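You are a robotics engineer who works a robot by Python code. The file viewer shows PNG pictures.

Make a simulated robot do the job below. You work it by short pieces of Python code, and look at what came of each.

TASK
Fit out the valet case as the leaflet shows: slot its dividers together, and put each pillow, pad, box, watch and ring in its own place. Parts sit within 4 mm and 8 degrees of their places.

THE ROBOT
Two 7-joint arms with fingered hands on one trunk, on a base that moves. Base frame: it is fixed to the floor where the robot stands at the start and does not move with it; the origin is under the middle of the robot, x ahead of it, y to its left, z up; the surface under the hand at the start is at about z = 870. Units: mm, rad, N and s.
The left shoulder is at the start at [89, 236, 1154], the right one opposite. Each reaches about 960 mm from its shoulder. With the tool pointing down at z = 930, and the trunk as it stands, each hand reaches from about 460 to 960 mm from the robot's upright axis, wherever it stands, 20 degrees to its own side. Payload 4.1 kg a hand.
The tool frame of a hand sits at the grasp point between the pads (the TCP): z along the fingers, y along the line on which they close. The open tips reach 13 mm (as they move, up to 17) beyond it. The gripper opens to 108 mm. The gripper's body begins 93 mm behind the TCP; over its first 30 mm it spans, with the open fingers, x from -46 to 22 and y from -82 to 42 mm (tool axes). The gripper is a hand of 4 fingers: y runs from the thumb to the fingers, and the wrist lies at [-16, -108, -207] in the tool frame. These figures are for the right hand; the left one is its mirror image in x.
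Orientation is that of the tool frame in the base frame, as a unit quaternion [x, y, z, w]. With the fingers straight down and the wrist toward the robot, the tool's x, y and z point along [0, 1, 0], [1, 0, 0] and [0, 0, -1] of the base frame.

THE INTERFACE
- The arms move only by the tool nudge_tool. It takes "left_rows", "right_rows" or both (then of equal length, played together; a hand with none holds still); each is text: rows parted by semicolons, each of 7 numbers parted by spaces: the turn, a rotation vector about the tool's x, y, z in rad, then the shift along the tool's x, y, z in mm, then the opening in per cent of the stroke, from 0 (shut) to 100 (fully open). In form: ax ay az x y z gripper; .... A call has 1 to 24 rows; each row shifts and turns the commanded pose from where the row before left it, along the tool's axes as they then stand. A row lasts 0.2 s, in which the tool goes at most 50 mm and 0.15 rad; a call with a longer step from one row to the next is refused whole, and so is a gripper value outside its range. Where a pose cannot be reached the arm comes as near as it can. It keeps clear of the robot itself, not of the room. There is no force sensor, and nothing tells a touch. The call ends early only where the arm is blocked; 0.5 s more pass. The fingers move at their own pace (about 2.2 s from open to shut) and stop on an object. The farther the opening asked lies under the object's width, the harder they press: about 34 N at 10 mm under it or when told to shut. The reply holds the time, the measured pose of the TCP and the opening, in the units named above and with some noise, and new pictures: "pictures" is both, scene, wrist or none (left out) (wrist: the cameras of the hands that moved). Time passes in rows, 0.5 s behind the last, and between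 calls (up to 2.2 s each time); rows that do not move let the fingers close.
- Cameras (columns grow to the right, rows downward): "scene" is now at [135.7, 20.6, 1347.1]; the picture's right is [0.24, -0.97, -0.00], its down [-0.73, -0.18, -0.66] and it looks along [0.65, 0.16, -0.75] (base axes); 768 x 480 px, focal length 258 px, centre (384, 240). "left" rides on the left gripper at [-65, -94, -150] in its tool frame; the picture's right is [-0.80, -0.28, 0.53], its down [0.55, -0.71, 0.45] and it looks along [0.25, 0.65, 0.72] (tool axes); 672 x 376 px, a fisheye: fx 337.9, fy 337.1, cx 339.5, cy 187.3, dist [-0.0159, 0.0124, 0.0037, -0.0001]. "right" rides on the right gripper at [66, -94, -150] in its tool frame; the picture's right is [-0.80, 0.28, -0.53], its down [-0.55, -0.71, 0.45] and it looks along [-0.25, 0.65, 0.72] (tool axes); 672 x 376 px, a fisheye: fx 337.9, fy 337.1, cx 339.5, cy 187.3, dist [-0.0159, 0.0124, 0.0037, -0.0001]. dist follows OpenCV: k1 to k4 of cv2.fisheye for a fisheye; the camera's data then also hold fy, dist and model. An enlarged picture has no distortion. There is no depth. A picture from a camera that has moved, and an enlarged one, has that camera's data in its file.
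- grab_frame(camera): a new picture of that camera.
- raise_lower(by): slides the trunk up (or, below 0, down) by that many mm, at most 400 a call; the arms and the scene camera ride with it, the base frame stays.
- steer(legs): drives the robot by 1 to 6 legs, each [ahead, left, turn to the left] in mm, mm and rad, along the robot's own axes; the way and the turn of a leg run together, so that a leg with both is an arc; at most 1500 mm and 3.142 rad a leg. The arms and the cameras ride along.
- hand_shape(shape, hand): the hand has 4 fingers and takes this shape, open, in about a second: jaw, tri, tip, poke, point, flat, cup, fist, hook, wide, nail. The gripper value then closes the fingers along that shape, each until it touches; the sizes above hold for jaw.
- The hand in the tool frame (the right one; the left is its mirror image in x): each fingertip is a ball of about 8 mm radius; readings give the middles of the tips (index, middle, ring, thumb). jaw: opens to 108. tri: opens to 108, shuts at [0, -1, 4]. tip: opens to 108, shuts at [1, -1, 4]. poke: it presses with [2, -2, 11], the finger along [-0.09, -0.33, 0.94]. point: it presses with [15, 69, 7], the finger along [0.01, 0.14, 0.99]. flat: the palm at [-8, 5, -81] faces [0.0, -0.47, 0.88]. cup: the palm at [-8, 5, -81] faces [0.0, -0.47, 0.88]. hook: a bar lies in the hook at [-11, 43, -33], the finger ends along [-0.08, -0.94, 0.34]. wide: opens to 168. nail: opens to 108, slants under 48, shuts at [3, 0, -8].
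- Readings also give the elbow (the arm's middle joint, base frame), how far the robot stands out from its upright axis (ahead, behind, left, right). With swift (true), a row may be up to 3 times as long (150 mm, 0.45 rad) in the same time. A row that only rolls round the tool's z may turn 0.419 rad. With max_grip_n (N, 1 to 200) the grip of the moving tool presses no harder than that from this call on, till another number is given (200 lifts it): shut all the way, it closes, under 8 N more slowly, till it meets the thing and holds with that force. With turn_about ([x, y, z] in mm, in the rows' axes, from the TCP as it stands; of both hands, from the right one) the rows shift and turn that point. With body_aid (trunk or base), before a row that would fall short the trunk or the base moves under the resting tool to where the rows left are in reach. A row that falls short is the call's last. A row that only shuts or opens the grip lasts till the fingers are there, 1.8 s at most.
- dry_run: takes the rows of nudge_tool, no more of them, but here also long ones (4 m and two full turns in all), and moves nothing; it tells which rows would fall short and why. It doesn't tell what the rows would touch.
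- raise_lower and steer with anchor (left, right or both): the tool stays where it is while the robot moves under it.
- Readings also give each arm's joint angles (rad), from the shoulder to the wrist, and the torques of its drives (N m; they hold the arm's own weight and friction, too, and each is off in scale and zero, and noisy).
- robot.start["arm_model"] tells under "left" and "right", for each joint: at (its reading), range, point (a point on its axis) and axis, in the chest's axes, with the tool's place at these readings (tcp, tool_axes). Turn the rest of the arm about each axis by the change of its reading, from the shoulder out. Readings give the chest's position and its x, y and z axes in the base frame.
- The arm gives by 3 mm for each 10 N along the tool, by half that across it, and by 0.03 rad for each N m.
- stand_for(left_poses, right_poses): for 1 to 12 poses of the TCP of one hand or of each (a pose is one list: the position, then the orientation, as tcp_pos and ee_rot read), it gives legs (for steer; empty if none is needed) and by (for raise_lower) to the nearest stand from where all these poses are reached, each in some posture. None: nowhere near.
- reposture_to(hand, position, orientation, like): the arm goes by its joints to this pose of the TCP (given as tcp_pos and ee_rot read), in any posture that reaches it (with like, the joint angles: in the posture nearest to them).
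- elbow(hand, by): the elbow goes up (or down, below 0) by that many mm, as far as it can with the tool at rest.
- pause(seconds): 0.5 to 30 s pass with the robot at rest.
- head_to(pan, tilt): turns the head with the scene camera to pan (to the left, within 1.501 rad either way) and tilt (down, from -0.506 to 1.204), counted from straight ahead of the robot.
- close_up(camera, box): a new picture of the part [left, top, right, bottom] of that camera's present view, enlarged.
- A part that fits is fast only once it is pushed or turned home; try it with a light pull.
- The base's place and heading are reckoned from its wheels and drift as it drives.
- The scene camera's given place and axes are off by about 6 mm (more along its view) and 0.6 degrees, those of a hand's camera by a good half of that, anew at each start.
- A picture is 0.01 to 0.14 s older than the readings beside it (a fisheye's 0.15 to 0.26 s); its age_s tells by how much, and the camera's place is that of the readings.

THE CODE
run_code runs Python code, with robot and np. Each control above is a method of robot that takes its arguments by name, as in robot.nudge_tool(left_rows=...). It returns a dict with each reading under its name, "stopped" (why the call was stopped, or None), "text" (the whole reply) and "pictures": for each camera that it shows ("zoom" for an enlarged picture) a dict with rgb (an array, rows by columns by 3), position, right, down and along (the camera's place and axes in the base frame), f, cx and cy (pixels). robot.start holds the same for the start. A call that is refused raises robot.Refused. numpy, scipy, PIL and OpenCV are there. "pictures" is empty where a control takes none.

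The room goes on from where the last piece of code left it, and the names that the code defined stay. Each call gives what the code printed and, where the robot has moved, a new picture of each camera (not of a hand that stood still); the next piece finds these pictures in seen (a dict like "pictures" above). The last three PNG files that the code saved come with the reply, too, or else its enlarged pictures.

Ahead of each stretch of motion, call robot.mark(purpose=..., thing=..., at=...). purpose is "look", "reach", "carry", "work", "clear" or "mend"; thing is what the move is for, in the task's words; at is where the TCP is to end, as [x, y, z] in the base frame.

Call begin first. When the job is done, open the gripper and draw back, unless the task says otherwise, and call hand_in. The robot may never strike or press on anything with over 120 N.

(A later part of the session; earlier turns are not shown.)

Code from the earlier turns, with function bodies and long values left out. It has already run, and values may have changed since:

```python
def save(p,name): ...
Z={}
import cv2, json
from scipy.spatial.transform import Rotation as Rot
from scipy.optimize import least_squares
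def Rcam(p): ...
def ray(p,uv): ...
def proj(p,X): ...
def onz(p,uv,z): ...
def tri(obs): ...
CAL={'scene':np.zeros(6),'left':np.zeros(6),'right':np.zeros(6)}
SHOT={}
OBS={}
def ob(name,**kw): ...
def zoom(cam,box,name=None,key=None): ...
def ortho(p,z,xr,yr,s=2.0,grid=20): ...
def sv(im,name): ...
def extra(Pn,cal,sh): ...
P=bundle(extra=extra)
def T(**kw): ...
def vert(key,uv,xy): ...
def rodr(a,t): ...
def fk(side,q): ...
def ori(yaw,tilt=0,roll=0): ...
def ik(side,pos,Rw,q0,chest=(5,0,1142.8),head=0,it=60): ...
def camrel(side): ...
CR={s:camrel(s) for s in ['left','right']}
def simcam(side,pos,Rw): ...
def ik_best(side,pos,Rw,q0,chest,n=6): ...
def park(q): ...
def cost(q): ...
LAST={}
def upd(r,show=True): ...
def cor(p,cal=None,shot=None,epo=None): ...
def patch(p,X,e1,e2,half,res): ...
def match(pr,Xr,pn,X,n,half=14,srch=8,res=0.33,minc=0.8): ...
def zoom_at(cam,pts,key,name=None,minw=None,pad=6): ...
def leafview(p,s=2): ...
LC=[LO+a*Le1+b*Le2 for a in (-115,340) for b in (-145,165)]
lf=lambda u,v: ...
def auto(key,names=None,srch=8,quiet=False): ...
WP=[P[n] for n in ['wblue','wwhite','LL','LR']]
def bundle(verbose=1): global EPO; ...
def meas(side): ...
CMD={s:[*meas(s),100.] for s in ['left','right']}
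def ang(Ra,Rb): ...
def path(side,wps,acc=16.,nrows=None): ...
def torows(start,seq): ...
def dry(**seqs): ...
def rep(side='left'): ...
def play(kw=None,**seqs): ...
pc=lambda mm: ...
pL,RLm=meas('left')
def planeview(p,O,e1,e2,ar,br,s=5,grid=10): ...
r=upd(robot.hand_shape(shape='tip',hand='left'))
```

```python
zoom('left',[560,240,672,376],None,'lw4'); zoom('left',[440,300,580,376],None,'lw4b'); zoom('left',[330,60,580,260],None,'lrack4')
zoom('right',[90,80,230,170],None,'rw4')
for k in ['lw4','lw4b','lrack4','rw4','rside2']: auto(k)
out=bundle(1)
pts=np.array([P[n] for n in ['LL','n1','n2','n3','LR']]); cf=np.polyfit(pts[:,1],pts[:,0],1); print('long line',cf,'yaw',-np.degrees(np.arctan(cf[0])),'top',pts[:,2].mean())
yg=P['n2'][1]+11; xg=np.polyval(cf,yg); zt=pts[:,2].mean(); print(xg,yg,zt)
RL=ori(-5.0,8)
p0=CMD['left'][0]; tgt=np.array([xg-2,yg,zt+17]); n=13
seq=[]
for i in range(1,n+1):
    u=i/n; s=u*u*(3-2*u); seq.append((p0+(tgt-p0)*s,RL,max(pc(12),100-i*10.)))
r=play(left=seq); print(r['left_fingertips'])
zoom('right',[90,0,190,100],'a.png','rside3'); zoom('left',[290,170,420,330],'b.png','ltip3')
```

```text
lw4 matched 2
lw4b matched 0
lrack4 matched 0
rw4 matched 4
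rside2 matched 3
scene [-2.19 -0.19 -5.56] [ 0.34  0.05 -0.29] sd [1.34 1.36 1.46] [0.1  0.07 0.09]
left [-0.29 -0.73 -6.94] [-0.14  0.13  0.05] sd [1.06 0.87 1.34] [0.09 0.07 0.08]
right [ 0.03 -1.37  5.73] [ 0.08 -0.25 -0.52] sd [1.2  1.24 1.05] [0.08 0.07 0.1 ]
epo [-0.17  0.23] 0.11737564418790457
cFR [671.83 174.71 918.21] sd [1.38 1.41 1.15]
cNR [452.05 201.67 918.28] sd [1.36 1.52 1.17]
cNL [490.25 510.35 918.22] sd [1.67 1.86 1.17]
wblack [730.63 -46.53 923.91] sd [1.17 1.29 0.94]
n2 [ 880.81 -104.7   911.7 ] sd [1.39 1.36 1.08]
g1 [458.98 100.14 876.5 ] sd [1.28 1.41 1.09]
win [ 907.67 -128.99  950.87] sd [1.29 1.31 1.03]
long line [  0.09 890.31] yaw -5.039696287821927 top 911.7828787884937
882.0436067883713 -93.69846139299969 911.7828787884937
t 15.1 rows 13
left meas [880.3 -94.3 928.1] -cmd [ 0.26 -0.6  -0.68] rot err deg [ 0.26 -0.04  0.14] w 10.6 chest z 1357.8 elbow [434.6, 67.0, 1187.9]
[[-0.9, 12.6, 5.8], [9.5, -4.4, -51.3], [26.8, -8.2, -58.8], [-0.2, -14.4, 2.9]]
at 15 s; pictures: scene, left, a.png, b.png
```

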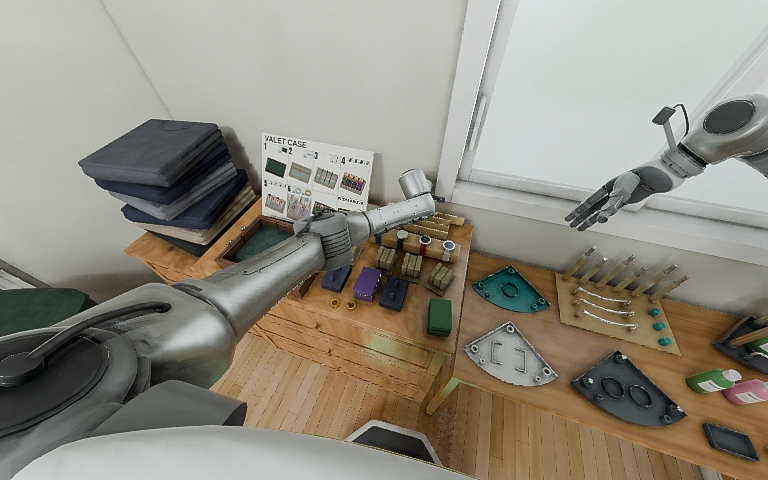

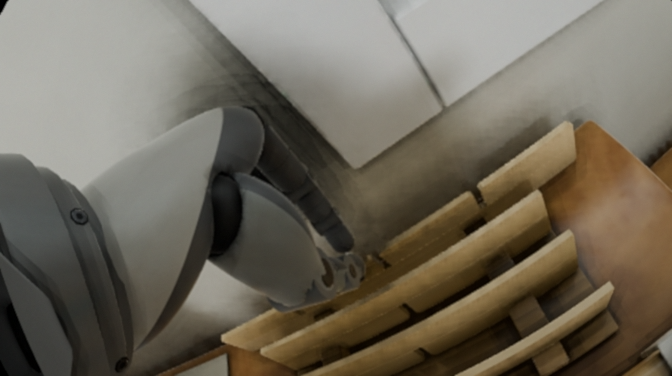

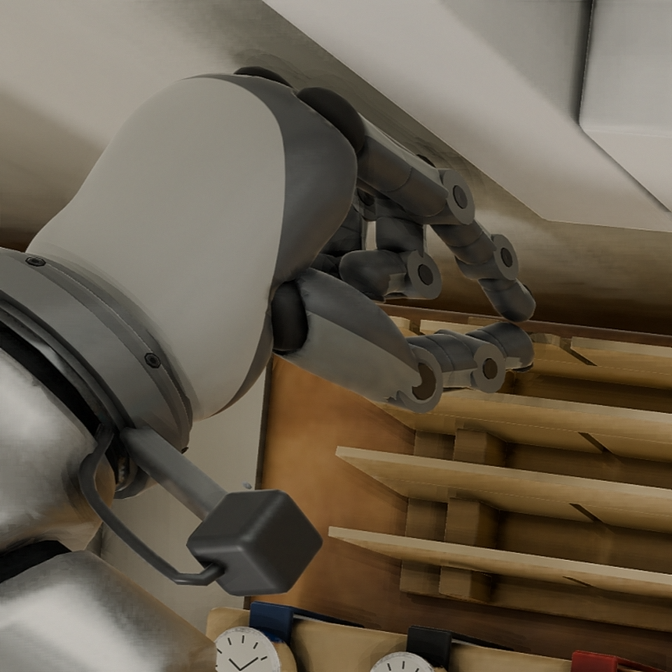

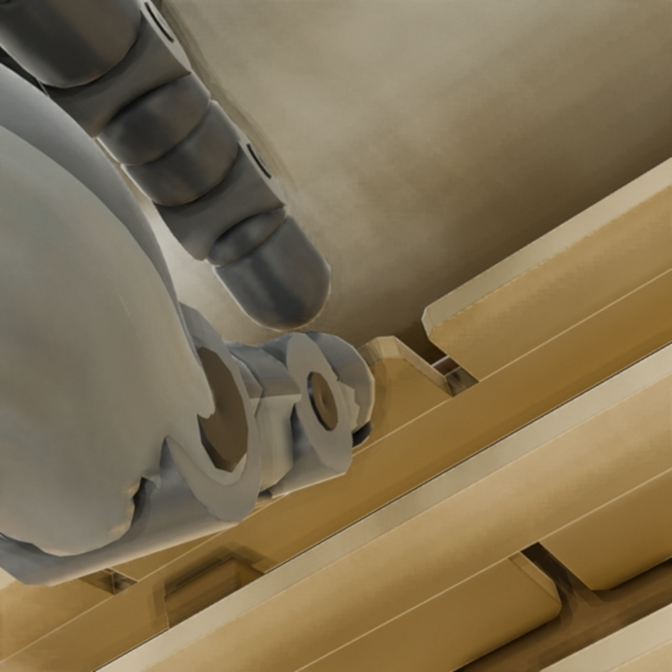

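```python
def draw(p,segs=(),balls=(),pts=(),name=None,col=(0,255,0),im=None):
    q=cor(p); im=p['rgb'].copy() if im is None else im; f=lambda uv:(int(round((uv[0]-0.5)*16)),int(round((uv[1]-0.5)*16)))
    for a,b in segs:
        t=np.linspace(0,1,12)[:,None]; X=np.array(a)*(1-t)+np.array(b)*t
        if ((X-q['position'])@q['along']).min()<5: continue
        uv=np.clip(proj(q,X),-2e4,2e4)
        for i in range(11): cv2.line(im,f(uv[i]),f(uv[i+1]),col,1,cv2.LINE_AA,4)
    for c,r in balls:
        d=c-q['position']; d/=np.linalg.norm(d); e1=np.cross(d,[0.3,0.2,1]); e1/=np.linalg.norm(e1); e2=np.cross(d,e1)
        t=np.linspace(0,2*np.pi,33)[:,None]; uv=proj(q,c+r*(np.cos(t)*e1+np.sin(t)*e2))
        for i in range(32): cv2.line(im,f(uv[i]),f(uv[i+1]),(255,0,0),1,cv2.LINE_AA,4)
    for X in pts: cv2.circle(im,f(proj(q,X)),40,(0,255,255),1,cv2.LINE_AA,4)
    if name: sv(im,name)
    return im
def tips(side='left'):
    p,R=meas(side); return [p+R@np.array(t) for t in LAST[side+'_fingertips']]
def boxsegs(c,R,h,top=False):
    V=np.array([[a,b,d] for a in(-1,1) for b in(-1,1) for d in(-1,1)])*h; W=V@R.T+c
    return [(W[i],W[j]) for i in range(8) for j in range(i+1,8) if (V[i]!=V[j]).sum()==1 and (not top or (V[i][2]>0 and V[j][2]>0))]
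Rz=lambda d:Rot.from_euler('z',d,degrees=True).as_matrix()
cL=np.array([np.polyval(cf,P['n2'][1]),P['n2'][1],zt-18])
sg=boxsegs(cL,Rz(-5.04),np.array([2,145,18.]))
tp=tips(); bl=[(tp[0],8),(tp[3],8)]
draw(Z['rside3'],sg,bl,name='a.png'); draw(Z['ltip3'],sg,bl,name='b.png')
print(T(rside3=(460,197),ltip3=(162,20)),T(rside3=(505,256),ltip3=(260,160)),T(rside3=(490,369),ltip3=(321,400)),tp[0],tp[3])
```

```text
(array([ 905.09, -109.39,  968.65]), [0.4, 0.4]) (array([ 898.26, -105.38,  942.59]), [0.3, 0.3]) (array([ 856.44, -100.06,  941.64]), [0.2, 0.2]) [893.46 -96.3  924.11] [866.48 -93.3  923.22]
at 15 s; pictures: a.png, b.png
```

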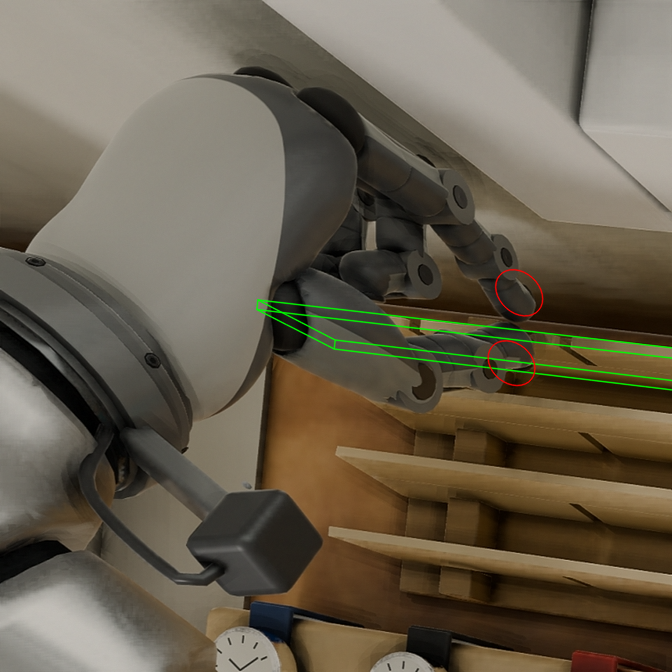

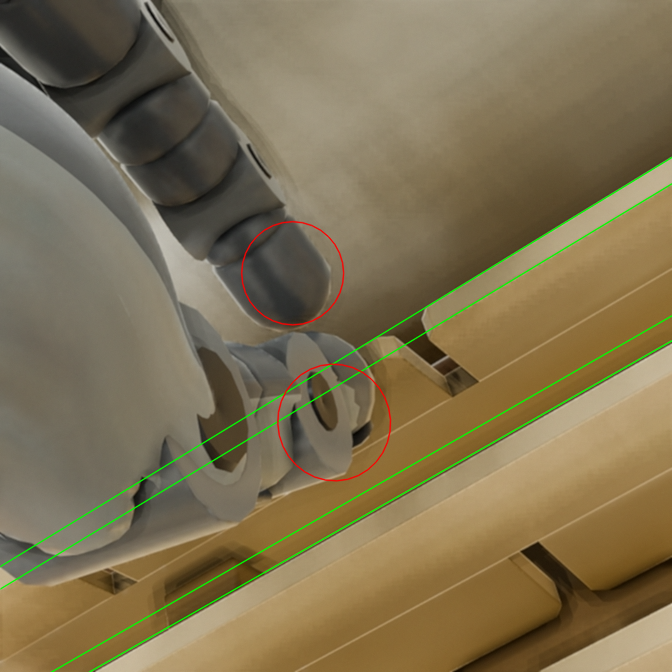

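```python
pL,RLm=meas('left')
zoom('right',[130,15,180,65],None,'rside4')
a=planeview(Z['rside4'],pL+RLm@[-0.5,0,0],RLm[:,1],RLm[:,2],(-45,50),(-50,25),s=9,grid=5); sv(a,'a.png')
zoom('left',[315,215,385,295],'b.png','ltip4'); draw(Z['ltip4'],sg,bl,name='b.png')
```

```text
at 15 s; pictures: a.png, b.png
```

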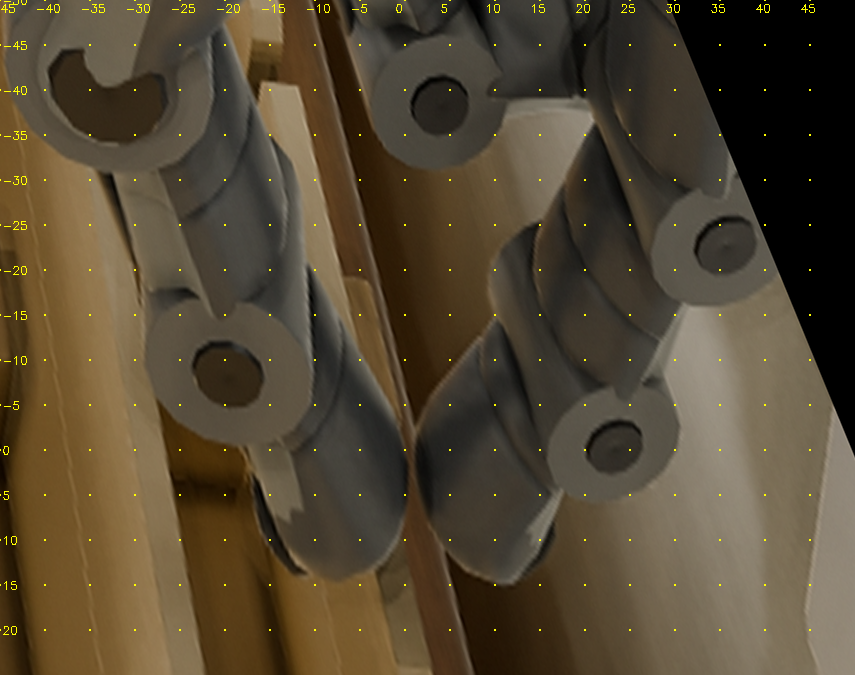

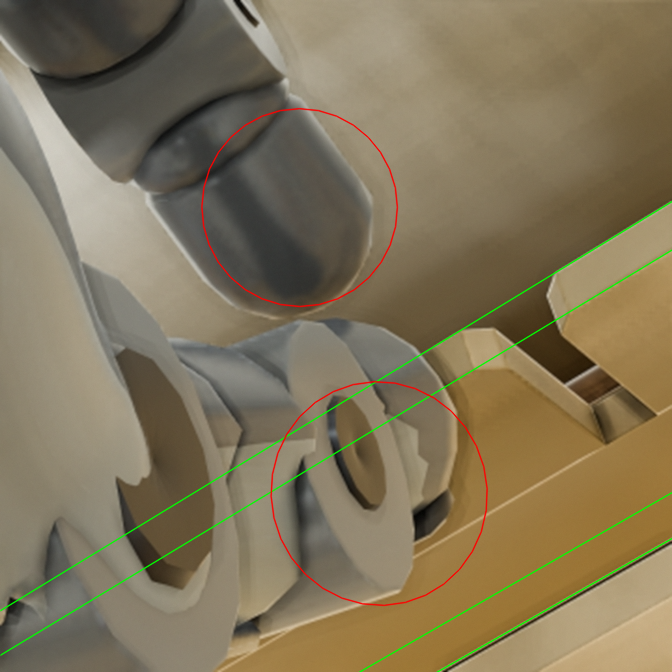

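```python
g=robot.grab_frame(camera='left'); print(g.keys()); print(g['text'])
r=upd(robot.pause(seconds=0.5)); print(r['left_fingertips'],r['left_grip_width'])
```

```text
dict_keys(['stopped', 'text', 'taken', 'pictures'])
taken
t 15.6 stopped None L [879.0, -93.2, 928.7] [0.735, 0.675, 0.049, 0.05] w 10.6
[[-0.9, 12.6, 5.8], [9.5, -4.4, -51.3], [26.8, -8.2, -58.8], [-0.2, -14.4, 2.9]] 10.6
at 16 s; pictures: scene
```

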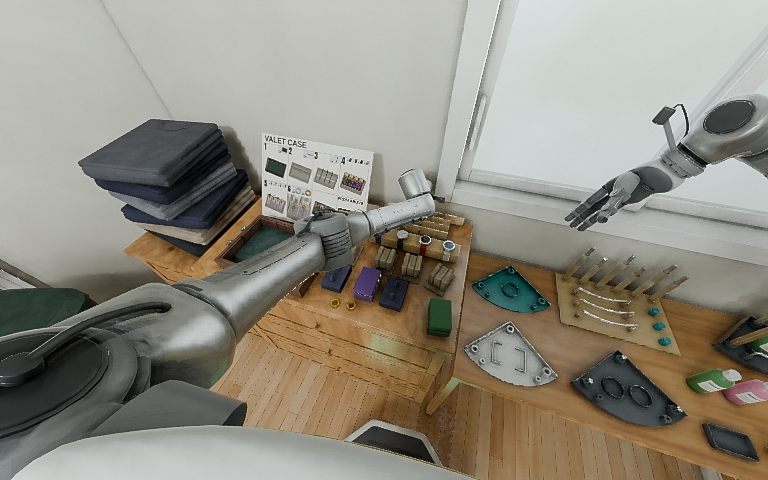

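```python
pL,RLm=meas('left'); tp=tips(); bl=[(tp[0],8),(tp[3],8)]
zoom('right',[125,10,190,70],None,'rside4')
a=planeview(Z['rside4'],pL+RLm@[-0.5,0,0],RLm[:,1],RLm[:,2],(-45,50),(-50,25),s=9,grid=5); sv(a,'a.png')
zoom('left',[315,215,385,295],None,'ltip4'); draw(Z['ltip4'],sg,bl,name='b.png')
np.set_printoptions(precision=4)
print(Z['ltip4']['position'],Z['ltip3']['position'],Z['ltip4']['age_s'],Z['rside4']['position'],Z['rside3']['position'])
np.set_printoptions(precision=2)
```

```text
[ 761.4 -149.7 1063.4] [ 761.3 -149.5 1065.6] 0.208 [ 679.7 -476.  1361.7] [ 679.7 -475.9 1361.8]
at 16 s; pictures: a.png, b.png
```

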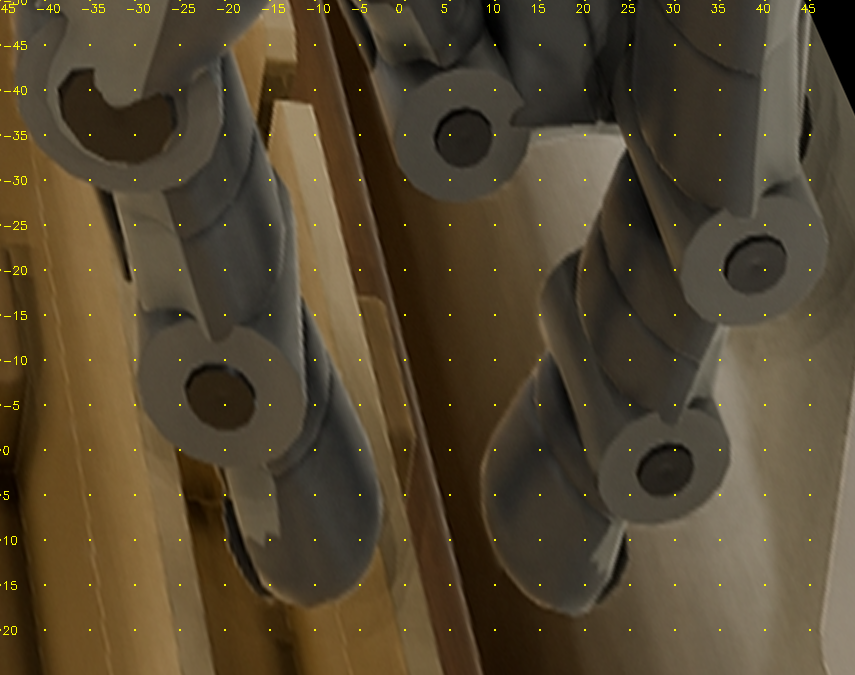

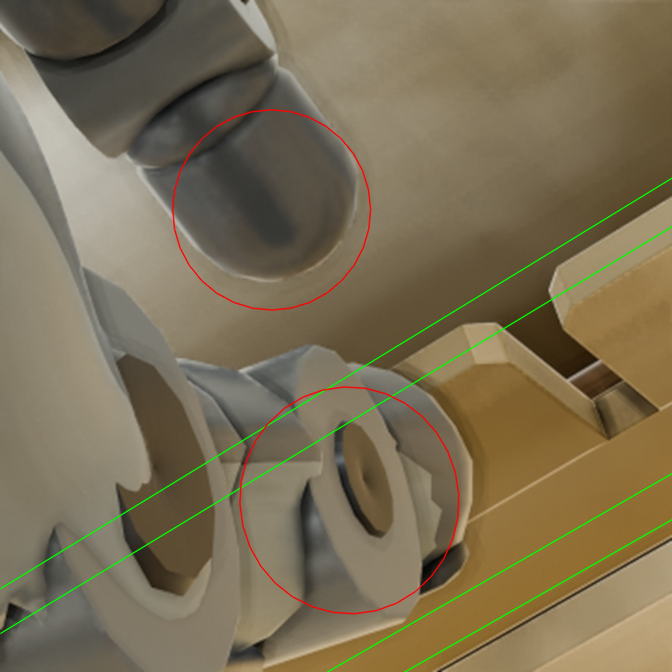

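```python
np.set_printoptions(precision=4)
for i in range(4):
    g=robot.grab_frame(camera='left')['pictures']['left']; print(g['position'],g['right'],g['along'],g['age_s'])
for k in ['ltip3','ltip4','rside','rside2','rside3','rside4']: print(k,Z[k]['position'],Z[k]['right'],Z[k]['along'])
print({k:v for k,v in LAST.items() if k not in('text',)})
q=np.array(LAST['left_joint angles']); x,Rw,_,_=fk('left',q); Cx=np.array(LAST['chest axes']).T; print(Cx@x+LAST['chest position'])
np.set_printoptions(precision=2)
```

```text
[ 761.4 -149.7 1063.4] [-0.2747 -0.7754 -0.5686] [ 0.7607  0.1864 -0.6217] 0.208
[ 761.4 -149.7 1063.4] [-0.2747 -0.7754 -0.5686] [ 0.7607  0.1864 -0.6217] 0.208
[ 761.4 -149.7 1063.4] [-0.2747 -0.7754 -0.5686] [ 0.7607  0.1864 -0.6217] 0.208
[ 761.4 -149.7 1063.4] [-0.2747 -0.7754 -0.5686] [ 0.7607  0.1864 -0.6217] 0.208
ltip3 [ 761.3 -149.5 1065.6] [-0.2743 -0.7753 -0.5689] [ 0.7617  0.1858 -0.6207]
ltip4 [ 761.4 -149.7 1063.4] [-0.2747 -0.7754 -0.5686] [ 0.7607  0.1864 -0.6217]
rside [ 679.4 -475.9 1362. ] [ 0.0919 -0.9832 -0.158 ] [-0.0675  0.1521 -0.986 ]
rside2 [ 679.6 -475.9 1361.7] [ 0.092  -0.9832 -0.1582] [-0.0682  0.1523 -0.986 ]
rside3 [ 679.7 -475.9 1361.8] [ 0.0919 -0.9832 -0.1582] [-0.0682  0.1523 -0.986 ]
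rside4 [ 679.7 -476.  1361.7] [ 0.0919 -0.9832 -0.1583] [-0.0683  0.1524 -0.986 ]
{'stopped': None, 't': 15.6, 'left_tcp_pos': [879.0, -93.2, 928.7], 'left_ee_rot': [0.735, 0.675, 0.049, 0.05], 'left_grip_width': 10.6, 'left_shape': 'tip', 'left_fingertips': [[-0.9, 12.6, 5.8], [9.5, -4.4, -51.3], [26.8, -8.2, -58.8], [-0.2, -14.4, 2.9]], 'left_joint angles': [1.063, 0.176, -1.056, 0.675, 0.431, -0.703, 0.923], 'left_joint torques': [26.79, 5.32, 2.9, 3.19, -1.03, 0.67, 0.06], 'left_elbow': [431.7, 65.9, 1183.6], 'right_tcp_pos': [629.4, -450.5, 1182.2], 'right_ee_rot': [0.742, 0.501, -0.068, -0.441], 'right_grip_width': 107.7, 'right_shape': 'jaw', 'right_fingertips': [[8.8, 60.9, 3.5], [-10.3, 62.1, 4.5], [-28.1, 61.8, 0.3], [-7.4, -60.7, 2.1]], 'right_joint angles': [1.014, 1.131, -0.798, 1.216, -1.337, 1.588, -2.365], 'right_joint torques': [22.71, 12.41, 9.02, -0.4, 1.68, -0.2, 0.22], 'right_elbow': [343.1, -679.3, 1329.1], 'trunk travel left (down, up)': [-867.0, 73.0], 'robot x, y, heading': [9.5, -147.0, 0.001], 'stands out': [914.0, 289.0, 309.0, 606.0], 'chest position': [15.7, -151.1, 1357.8], 'chest axes': [[1.0, 0.0034, -0.0051], [-0.0034, 1.0, 0.0017], [0.0051, -0.0017, 1.0]], 'head pan, tilt': [0.237, 0.84], "left joints allow a turn about the tool's z of": [0.349, -0.349], "right joints allow a turn about the tool's z of": [1.396, -0.524]}
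[878.1415 -94.4564 931.3399]
at 16 s; pictures: none, as the robot has not moved
```

```python
Rc0=CR['left'][1]; t0c=CR['left'][0]; print(t0c)
def tool_from_cam(p,side='left'):
    Rt=Rcam(p).T@CR[side][1]; return np.array(p['position'])-Rt@CR[side][0],Rt
for k,tcp in [('lleaf2',(590.6,190.2,1387.1)),('ltip',(857.9,-83.6,970.7)),('lw4',(822.7,-86.2,971.2)),('ltip3',(880.3,-94.3,928.1)),('ltip4',(879.0,-93.2,928.7))]:
    print(k,tool_from_cam(Z[k])[0],tool_from_cam(Z[k])[0]-tcp,SHOT.get(Z[k]['shot']))
for k,tcp in [('rside',(629.3,-450.5,1182.4)),('rside4',(629.4,-450.5,1182.2)),('rw2',(575.2,-254.7,1413.6))]:
    print(k,tool_from_cam(Z[k],'right')[0]-tcp)
print({k:(v['position'],v['age_s']) for k,v in seen.items()})
print(CMD['left'][0])
```

```text
[ -65.33  -94.01 -149.43]
lleaf2 [ 592.18  190.2  1387.98] [ 1.58 -0.    0.88] [ 0.05 -0.02 -0.17 -0.   -0.   -0.  ]
ltip [858.15 -84.53 969.98] [ 0.25 -0.93 -0.72] [-0.37  0.03 -0.05  0.    0.    0.  ]
lw4 [824.5  -87.07 972.21] [ 1.8  -0.87  1.01] [ 0.21 -0.02  0.11 -0.   -0.    0.  ]
ltip3 [880.   -93.69 930.57] [-0.3   0.61  2.47] None
ltip4 [879.87 -93.79 928.22] [ 0.87 -0.59 -0.48] None
rside [-0.11 -0.26  0.32]
rside4 [-0.05 -0.32  0.26]
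rw2 [-0.27  0.42  0.67]
{'scene': (array([ 146.3, -131.9, 1562.9]), 0.108), 'right': (array([ 679.7, -476. , 1361.7]), 0.234), 'left': (array([ 761.4, -149.7, 1063.4]), 0.208)}
[880.04 -93.7  928.78]
at 16 s; pictures: none, as the robot has not moved
```

```python
def grip(g,n=1,side='left',kw=None):
    p,R,_=CMD[side]; return play(kw=kw,**{side:[(p,R,g)]*n})
p0=CMD['left'][0].copy()
robot.mark(purpose='reach',thing='long divider',at=(p0+[-0.6,0,-18.5]).tolist())
play(left=path('left',[dict(p=p0+[-0.6,0,-18.5],v=7)]))
r=grip(0,2,kw=dict(max_grip_n=20)); print(r['left_fingertips'])
robot.mark(purpose='carry',thing='long divider',at=[582,352,912])
p1=CMD['left'][0].copy()
r=play(left=path('left',[dict(p=p1+[0,0,14],v=7,r=0),dict(p=p1+[-1,0,52],v=20,r=10),dict(p=p1+[-25,2,70],v=25)])); print(r['left_fingertips'])
zoom('right',[60,0,290,120],'a.png','rlift'); zoom('left',[180,100,620,376],'b.png','llift')
```

```text
t 17.3 rows 3
left meas [878.2 -93.2 909.2] -cmd [-1.24  0.5  -1.08] rot err deg [ 0.26 -0.04  0.14] w 10.6 chest z 1357.8 elbow [431.0, 53.2, 1180.6]
t 18.8 rows 2
left meas [878.2 -93.3 909.2] -cmd [-1.24  0.4  -1.08] rot err deg [ 0.17 -0.13  0.22] w 0.2 chest z 1357.7 elbow [429.2, 55.4, 1180.4]
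[[-2.2, 6.2, 4.1], [8.4, -4.0, -57.9], [26.9, -6.9, -67.1], [-1.5, -7.8, 2.5]]
t 21.2 rows 6
left meas [852.7 -91.9 980.5] -cmd [-1.74 -0.2   0.22] rot err deg [ 0.18 -0.13  0.06] w 0.2 chest z 1359.0 elbow [429.9, 126.1, 1186.2]
[[-2.2, 6.2, 4.1], [8.2, -2.7, -63.6], [26.7, -5.1, -71.0], [-1.5, -7.8, 2.5]]
at 21 s; pictures: scene, left, a.png, b.png
```

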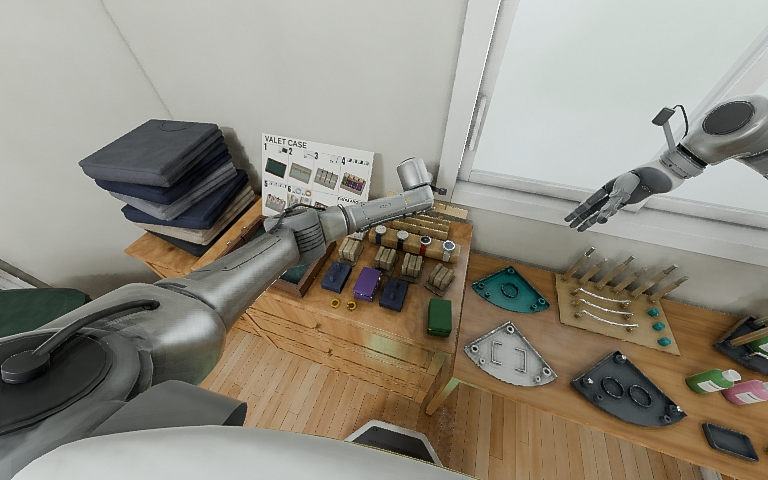

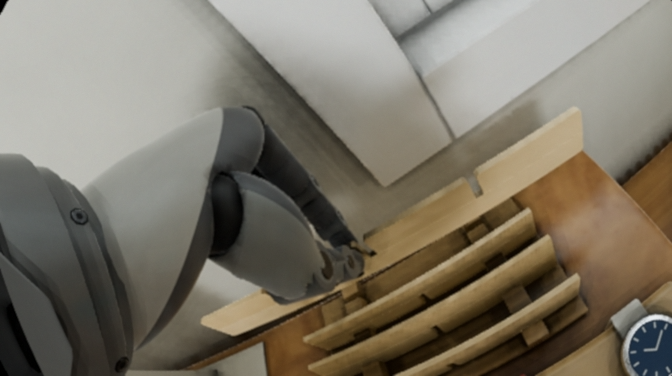

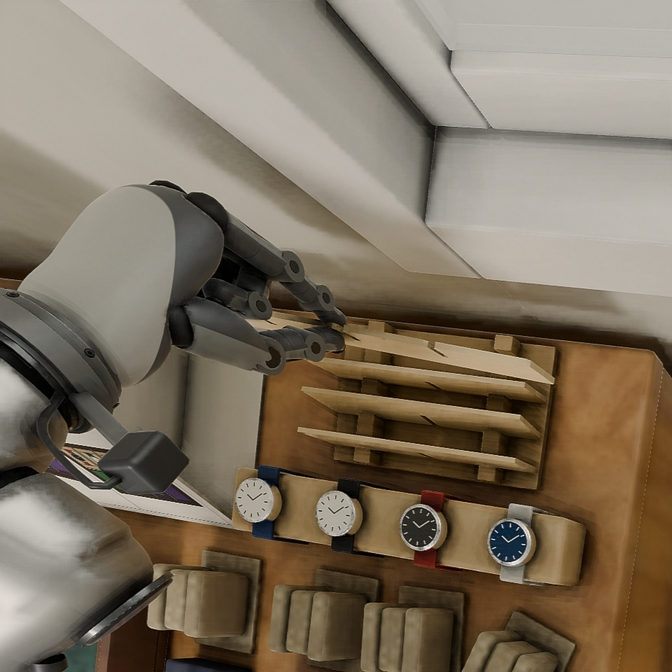

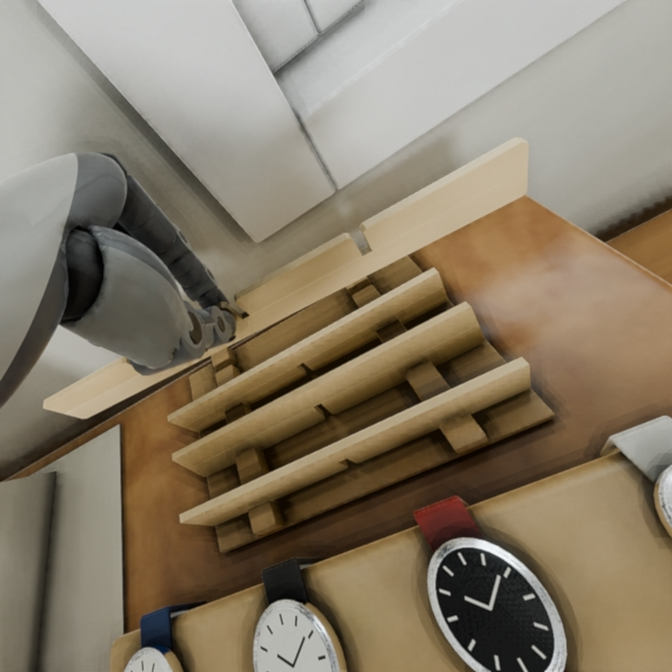

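```python
zoom('left',[455,90,605,220],'a.png','lR'); zoom('left',[185,260,315,360],'b.png','lL'); zoom('right',[100,10,280,90],'c.png','rD')
zoom('left',[600,280,672,376],None,'lw5'); zoom('right',[90,80,230,170],None,'rw5')
for k in ['lw5','llift','rw5','rlift']: auto(k)
```

```text
lw5 matched 2
llift matched 0
rw5 matched 3
rlift matched 3
at 21 s; pictures: a.png, b.png, c.png
```

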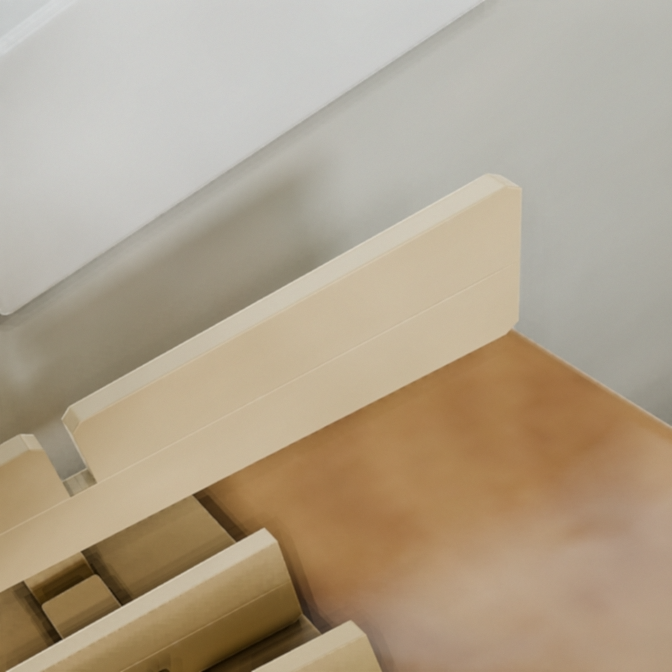

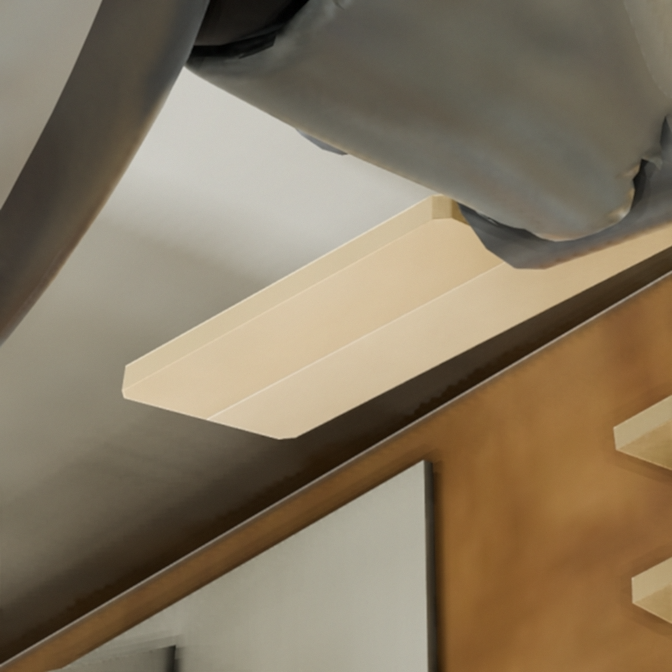

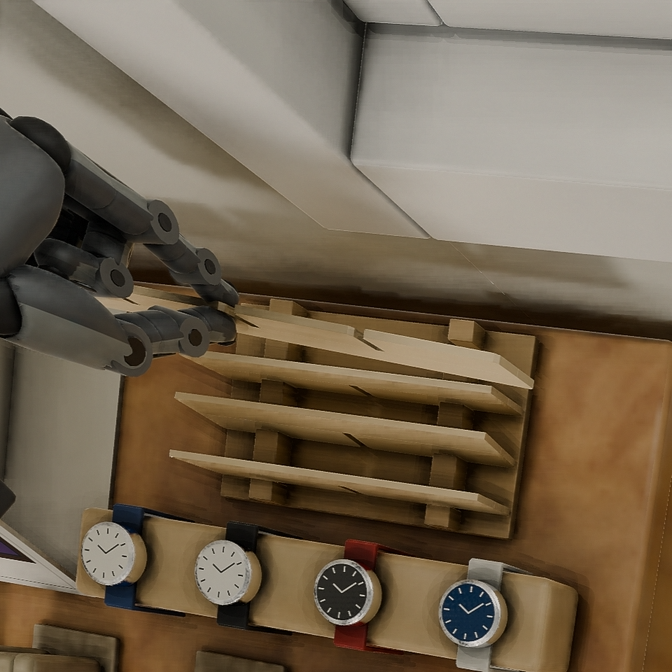

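```python
zoom('scene',[372,175,480,245],'a.png','sD'); zoom('left',[315,215,400,300],'b.png','lpinch'); zoom('right',[120,20,180,70],'c.png','rpinch'); auto('sD')
```

```text
sD matched 2
at 21 s; pictures: a.png, b.png, c.png
```

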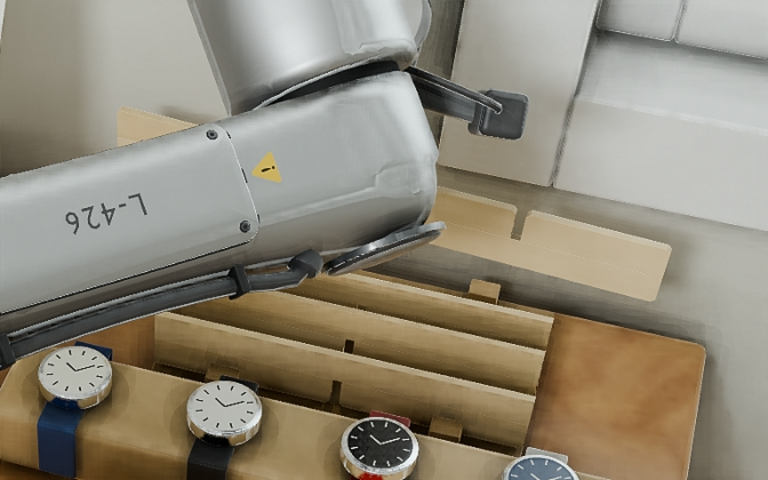

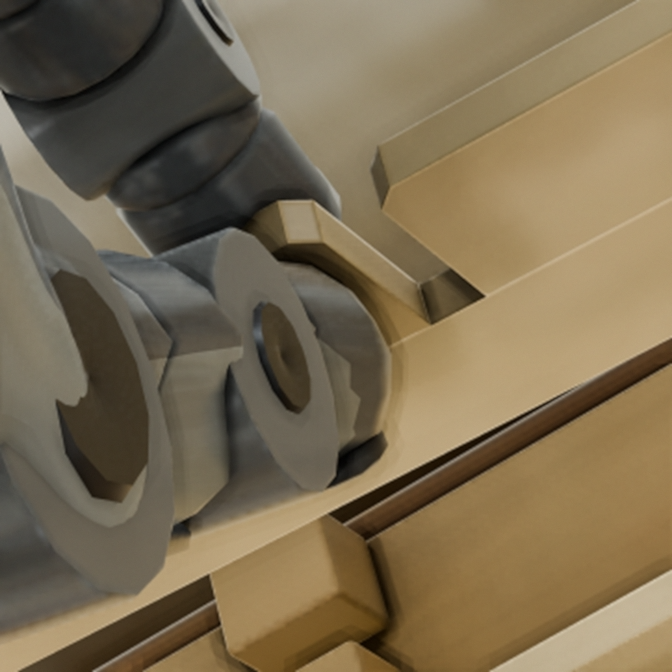

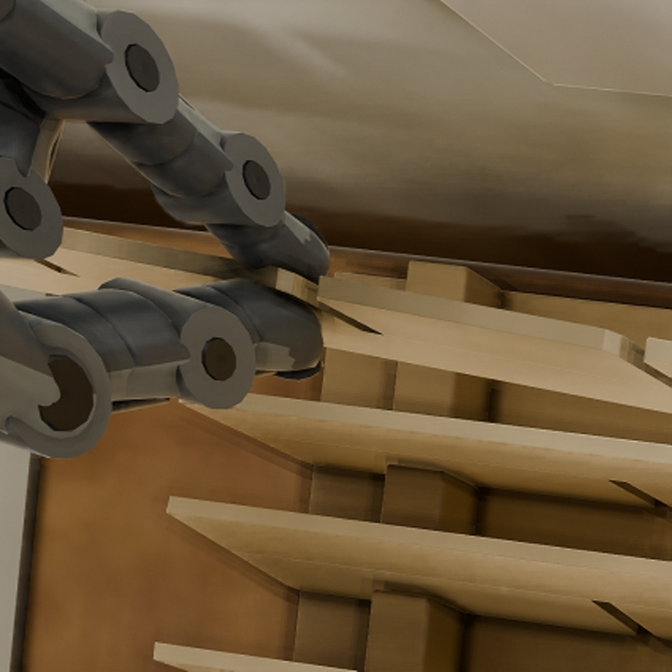

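```python
SSGC={'scene':np.r_[[0.3]*3,[0.0005]*3],'right':np.r_[[0.3]*3,[0.0008]*3],'left':np.r_[0.6,0.9,0.9,[0.002]*3]}
def localize(keys,verbose=True):
    """per-shot pose of a picture from the known static features"""
    sh=Z[keys[0]]['shot']; cam=Z[keys[0]]['cam']; sg=SSGC[cam]
    L=[(k,[n for n in OBS if k in OBS[n] and n in P and len(OBS[n])>2]) for k in keys]; L=[(k,ns) for k,ns in L if ns]
    def res(x):
        return np.concatenate([x]+[((proj(cor(Z[k],None,{sh:x*sg}),np.array([P[n] for n in ns]))-np.array([OBS[n][k] for n in ns]))/0.6).ravel() for k,ns in L])
    s=least_squares(res,np.zeros(6),loss='soft_l1'); SHOT[sh]=s.x*sg
    if verbose: print(sh,'n',sum(len(ns) for k,ns in L),'shot',SHOT[sh][:3],np.degrees(SHOT[sh][3:]),'rms px',np.sqrt(np.mean(s.fun[6:]**2))*0.6 if L else None)
def handpose(key):
    """pose of the left tool that goes with a picture of the left camera"""
    p=Z[key]; q=cor(p); Rc=np.array([q['right'],q['down'],q['along']]); c=CAL['left']
    R0=Rot.from_rotvec(c[3:]).as_matrix().T@Rc; pos=q['position']-R0.T@c[:3]; Rt=R0.T@CR['left'][1]
    return pos-Rt@CR['left'][0],Rt
localize(['lw5']); localize(['rw5','rlift']); localize(['sD'])
def ypr(R): return Rot.from_matrix(R).as_euler('ZYX',degrees=True)
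def fitplate(obs,x0,free):
    def model(x):
        d=dict(x0['d']); d.update(zip(free,x[6:])); return x[:3],Rot.from_euler('ZYX',x[3:6],degrees=True).as_matrix(),d
    def res(x):
        c,R,d=model(x); return np.concatenate([proj(cor(Z[k]),c+R@np.array(eval(e,{},d),float))-uv for k,uv,e in obs])
    s=least_squares(res,np.r_[x0['c'],x0['e'],[x0['d'][f] for f in free]],loss='soft_l1',f_scale=2); print('res',s.fun.round(1)); return model(s.x)
obs=[('lR',(521,190),'(-t/2,-L/2,-c)'),('sD',(672,249),'(-t/2,-L/2,-c)'),('lR',(519,319),'(-t/2,-L/2,-H+c)'),('lR',(510,331),'(-t/2,-L/2+c,-H)'),('sD',(653,301),'(-t/2,-L/2+c,-H)'),
('lR',(489,174),'(t/2,-L/2+c,0)'),('lL',(123,397),'(-t/2,L/2,-c)'),('lL',(280,439),'(-t/2,L/2,-H+c)'),('lL',(296,437),'(-t/2,L/2-c,-H)'),('lL',(126,365),'(t/2,L/2-c,0)'),
('lR',(70,497),'(-t/2,-s+w/2,-d)'),('lR',(97,484),'(-t/2,-s-w/2,-d)'),('lpinch',(429,323),'(-t/2,w/2,-d)'),('lpinch',(485,297),'(-t/2,-w/2,-d)'),('lpinch',(382,208),'(-t/2,-w/2,-c)'),('lpinch',(391,186),'(-t/2,-w/2-c,0)'),('lpinch',(378,146),'(t/2,-w/2-c,0)'),
('lpinch',(321,243),'(-t/2,w/2,-c)'),('sD',(118,107),'(t/2,L/2-c/2,-c/2)'),('rpinch',(381,333),'(-t/2,-w/2,-d)'),('rD',(534,387),'(-t/2,-L/2,-H+c)'),('lL',(433,219),'(-t/2,s+w/2+c,0)'),('lL',(433,196),'(t/2,s+w/2+c,0)')]
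c,R,DL=fitplate(obs,dict(c=[855,-103,982],e=[-5,0,0],d=dict(t=4,L=290,H=36,c=2,s=70.5,w=5,d=18)),['t','L','H','c','s','w','d'])
print(c,ypr(R),{k:round(float(v),2) for k,v in DL.items()})
ph,Rh=handpose('lR'); print('hand',ph,CMD['left'][0]); print('in hand',Rh.T@(c-ph))
INH=(Rh.T@(c-ph),Rh.T@R)
```

```text
left10 n 2 shot [-0.07  0.35  0.29] [0.03 0.04 0.01] rms px 0.10825772993841695
right10 n 6 shot [-0.25  0.14 -0.04] [0.02 0.06 0.01] rms px 0.17493975857977903
scene10 n 2 shot [-0.18  0.01  0.  ] [0.   0.03 0.  ] rms px 0.116459426236428
res [ 1.2 -3.6 -1.   4.8  0.7  0.7 -2.2  1.6 -1.9  0.6 -0.5 -1.3  1.6 -0.  -1.  -0.3 -1.1  0.1  0.2  1.4 -0.8 -0.2  0.1 -2.  -0.6  1.8  0.6 -2.5 -0.5  1.2 -1.2  0.8  0.3  0.4  1.  -1.1  2.7  0.   4.5
 -0.  -1.   1.4 -0.2 -0.3 -0.1 -0.9]
[ 852.69 -103.6   982.1 ] [-8.48 -1.61  0.42] {'t': 3.83, 'L': 290.86, 'H': 35.86, 'c': 1.9, 's': 71.13, 'w': 5.4, 'd': 17.98}
hand [853.15 -91.41 980.63] [854.44 -91.7  980.28]
in hand [-12.19   0.76  -1.41]
at 21 s; pictures: none, as the robot has not moved
```

```python
c,R,DL=fitplate(obs,dict(c=[855,-103,982],e=[-5,0,0],d=dict(t=4,L=290,H=36,c=2,s=70.5,w=5,d=18)),['t','L','H','c','w','d'])
print(c,ypr(R),{k:round(float(v),2) for k,v in DL.items()})
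INH=(Rh.T@(c-ph),Rh.T@R); print(INH[0])
CASE=dict(c=np.r_[(P['cFR'][:2]+P['cNL'][:2])/2,918.2],yaw=-7.02)
def cw(u,v,z): return CASE['c']*[1,1,0]+Rz(CASE['yaw'])@np.array([u,v,0.])+[0,0,z]
def tcp_for(c,R,inh=None):
    inh=inh or INH; Rt=R@inh[1].T; return np.array(c)-Rt@inh[0],Rt
pt,Rt=tcp_for(cw(0,0,918.2+6+36),Rz(CASE['yaw'])); print(pt)
s=path('left',[dict(p=(660,-70,992),r=110,v=40),dict(p=pt+[0,0,22],R=Rt,v=42,r=22),dict(p=pt,v=12)],acc=12)
print(len(s)); r=play(left=s); print(r['left_fingertips'])
```

```text
res [ 1.5 -3.7 -1.8  4.1  0.6  0.7 -2.6  1.8 -2.7 -0.2 -0.3 -1.4  1.2  0.2 -0.9 -0.4 -0.7 -0.  -0.3  1.6 -1.8  0.3 -0.9 -1.5 -0.6  1.6  0.7 -2.7 -0.4  1.2 -1.   0.4  0.5  0.3  1.  -1.1  4.4  0.   1.7
  1.5 -3.   1.7  0.3 -0.7  0.3 -1.1]
[ 851.9  -103.88  983.01] [-8.47 -1.74  0.43] {'t': 3.78, 'L': 289.15, 'H': 35.81, 'c': 1.92, 's': 70.5, 'w': 5.37, 'd': 17.93}
[-12.53   0.13  -2.41]
[581.9  355.02 957.75]
19
t 26.1 rows 19
left meas [580.2 353.4 958.6] -cmd [-1.7  -1.62  0.85] rot err deg [0.04 0.08 0.08] w 0.2 chest z 1358.8 elbow [140.2, 461.4, 1277.0]
[[-2.2, 6.2, 4.1], [8.2, -2.7, -63.6], [26.7, -5.1, -71.0], [-1.5, -7.8, 2.5]]
at 26 s; pictures: scene, left
```

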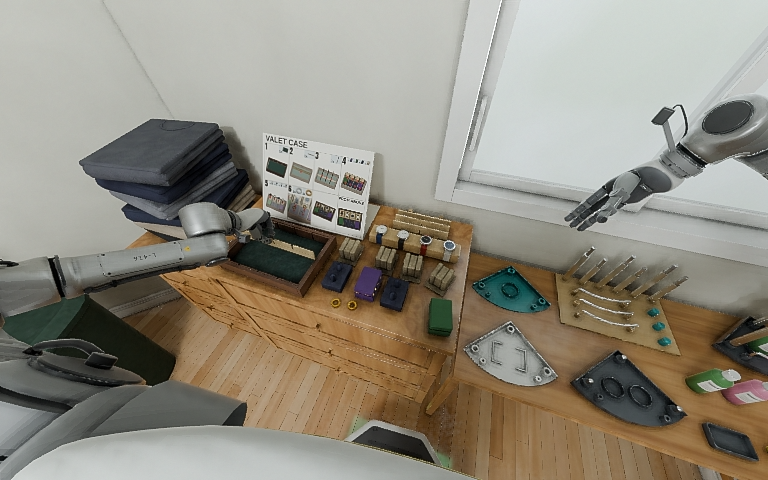

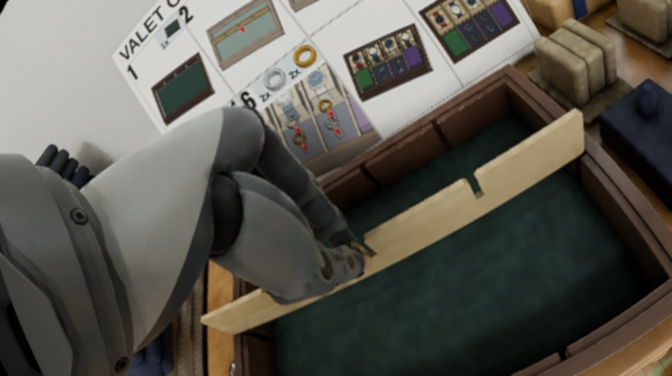

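```python
zoom('left',[540,100,630,200],'a.png','lR6'); zoom('left',[195,290,295,376],'b.png','lL6'); zoom('scene',[215,210,343,300],'c.png','sC6')
zoom('left',[110,0,330,140],None,'lleaf6a'); zoom('left',[330,0,540,120],None,'lleaf6b'); zoom_at('scene',LC,'sleaf6'); zoom('right',[0,20,110,140],None,'rleaf6');zoom('right',[90,80,230,170],None,'rw6')
for k in ['lleaf6a','lleaf6b','sleaf6','rleaf6','rw6']: auto(k)
```

```text
lleaf6a matched 11
lleaf6b matched 5
sleaf6 matched 32
rleaf6 matched 17
rw6 matched 3
at 26 s; pictures: a.png, b.png, c.png
```

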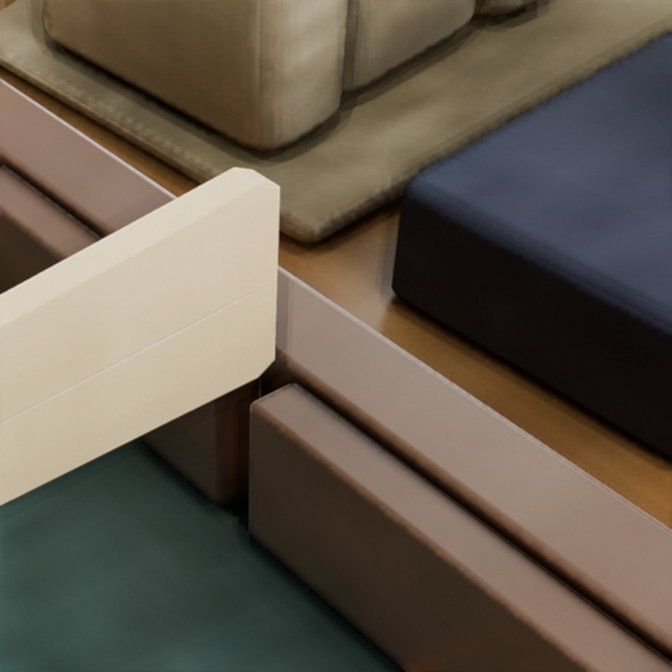

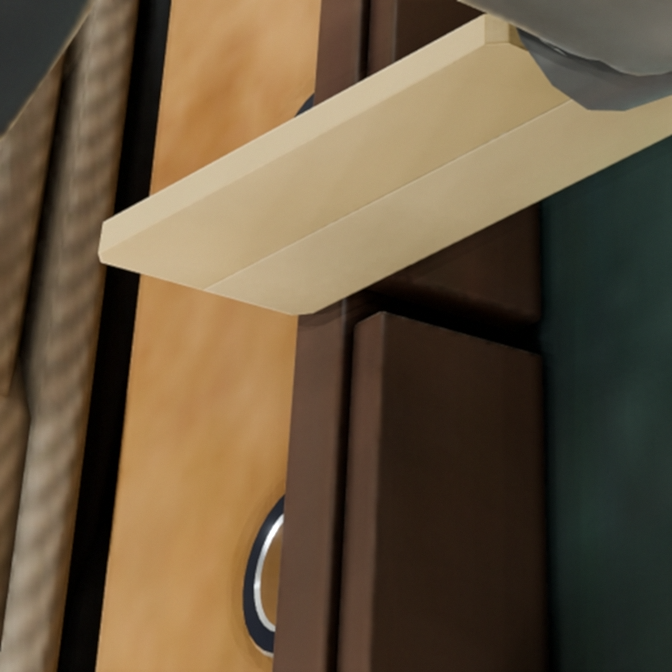

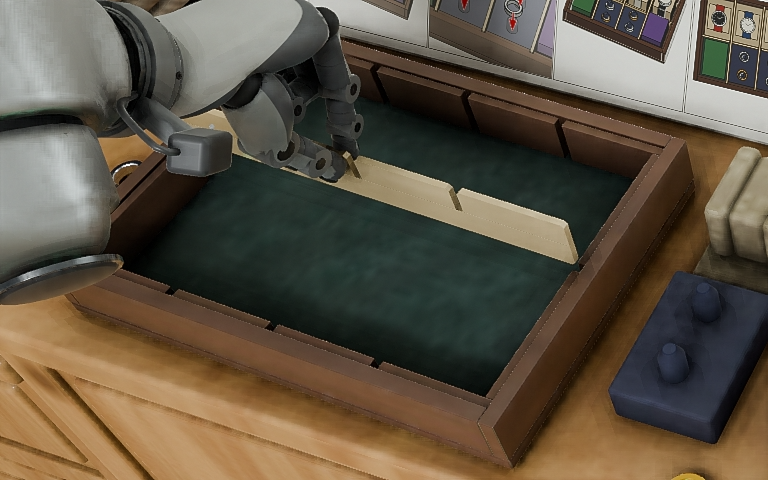

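```python
zoom('left',[340,55,540,200],'a.png','lF6'); zoom('left',[500,220,672,376],'b.png','lN6'); zoom('right',[0,120,100,260],'c.png','rC6')
```

```text
at 26 s; pictures: a.png, b.png, c.png
```

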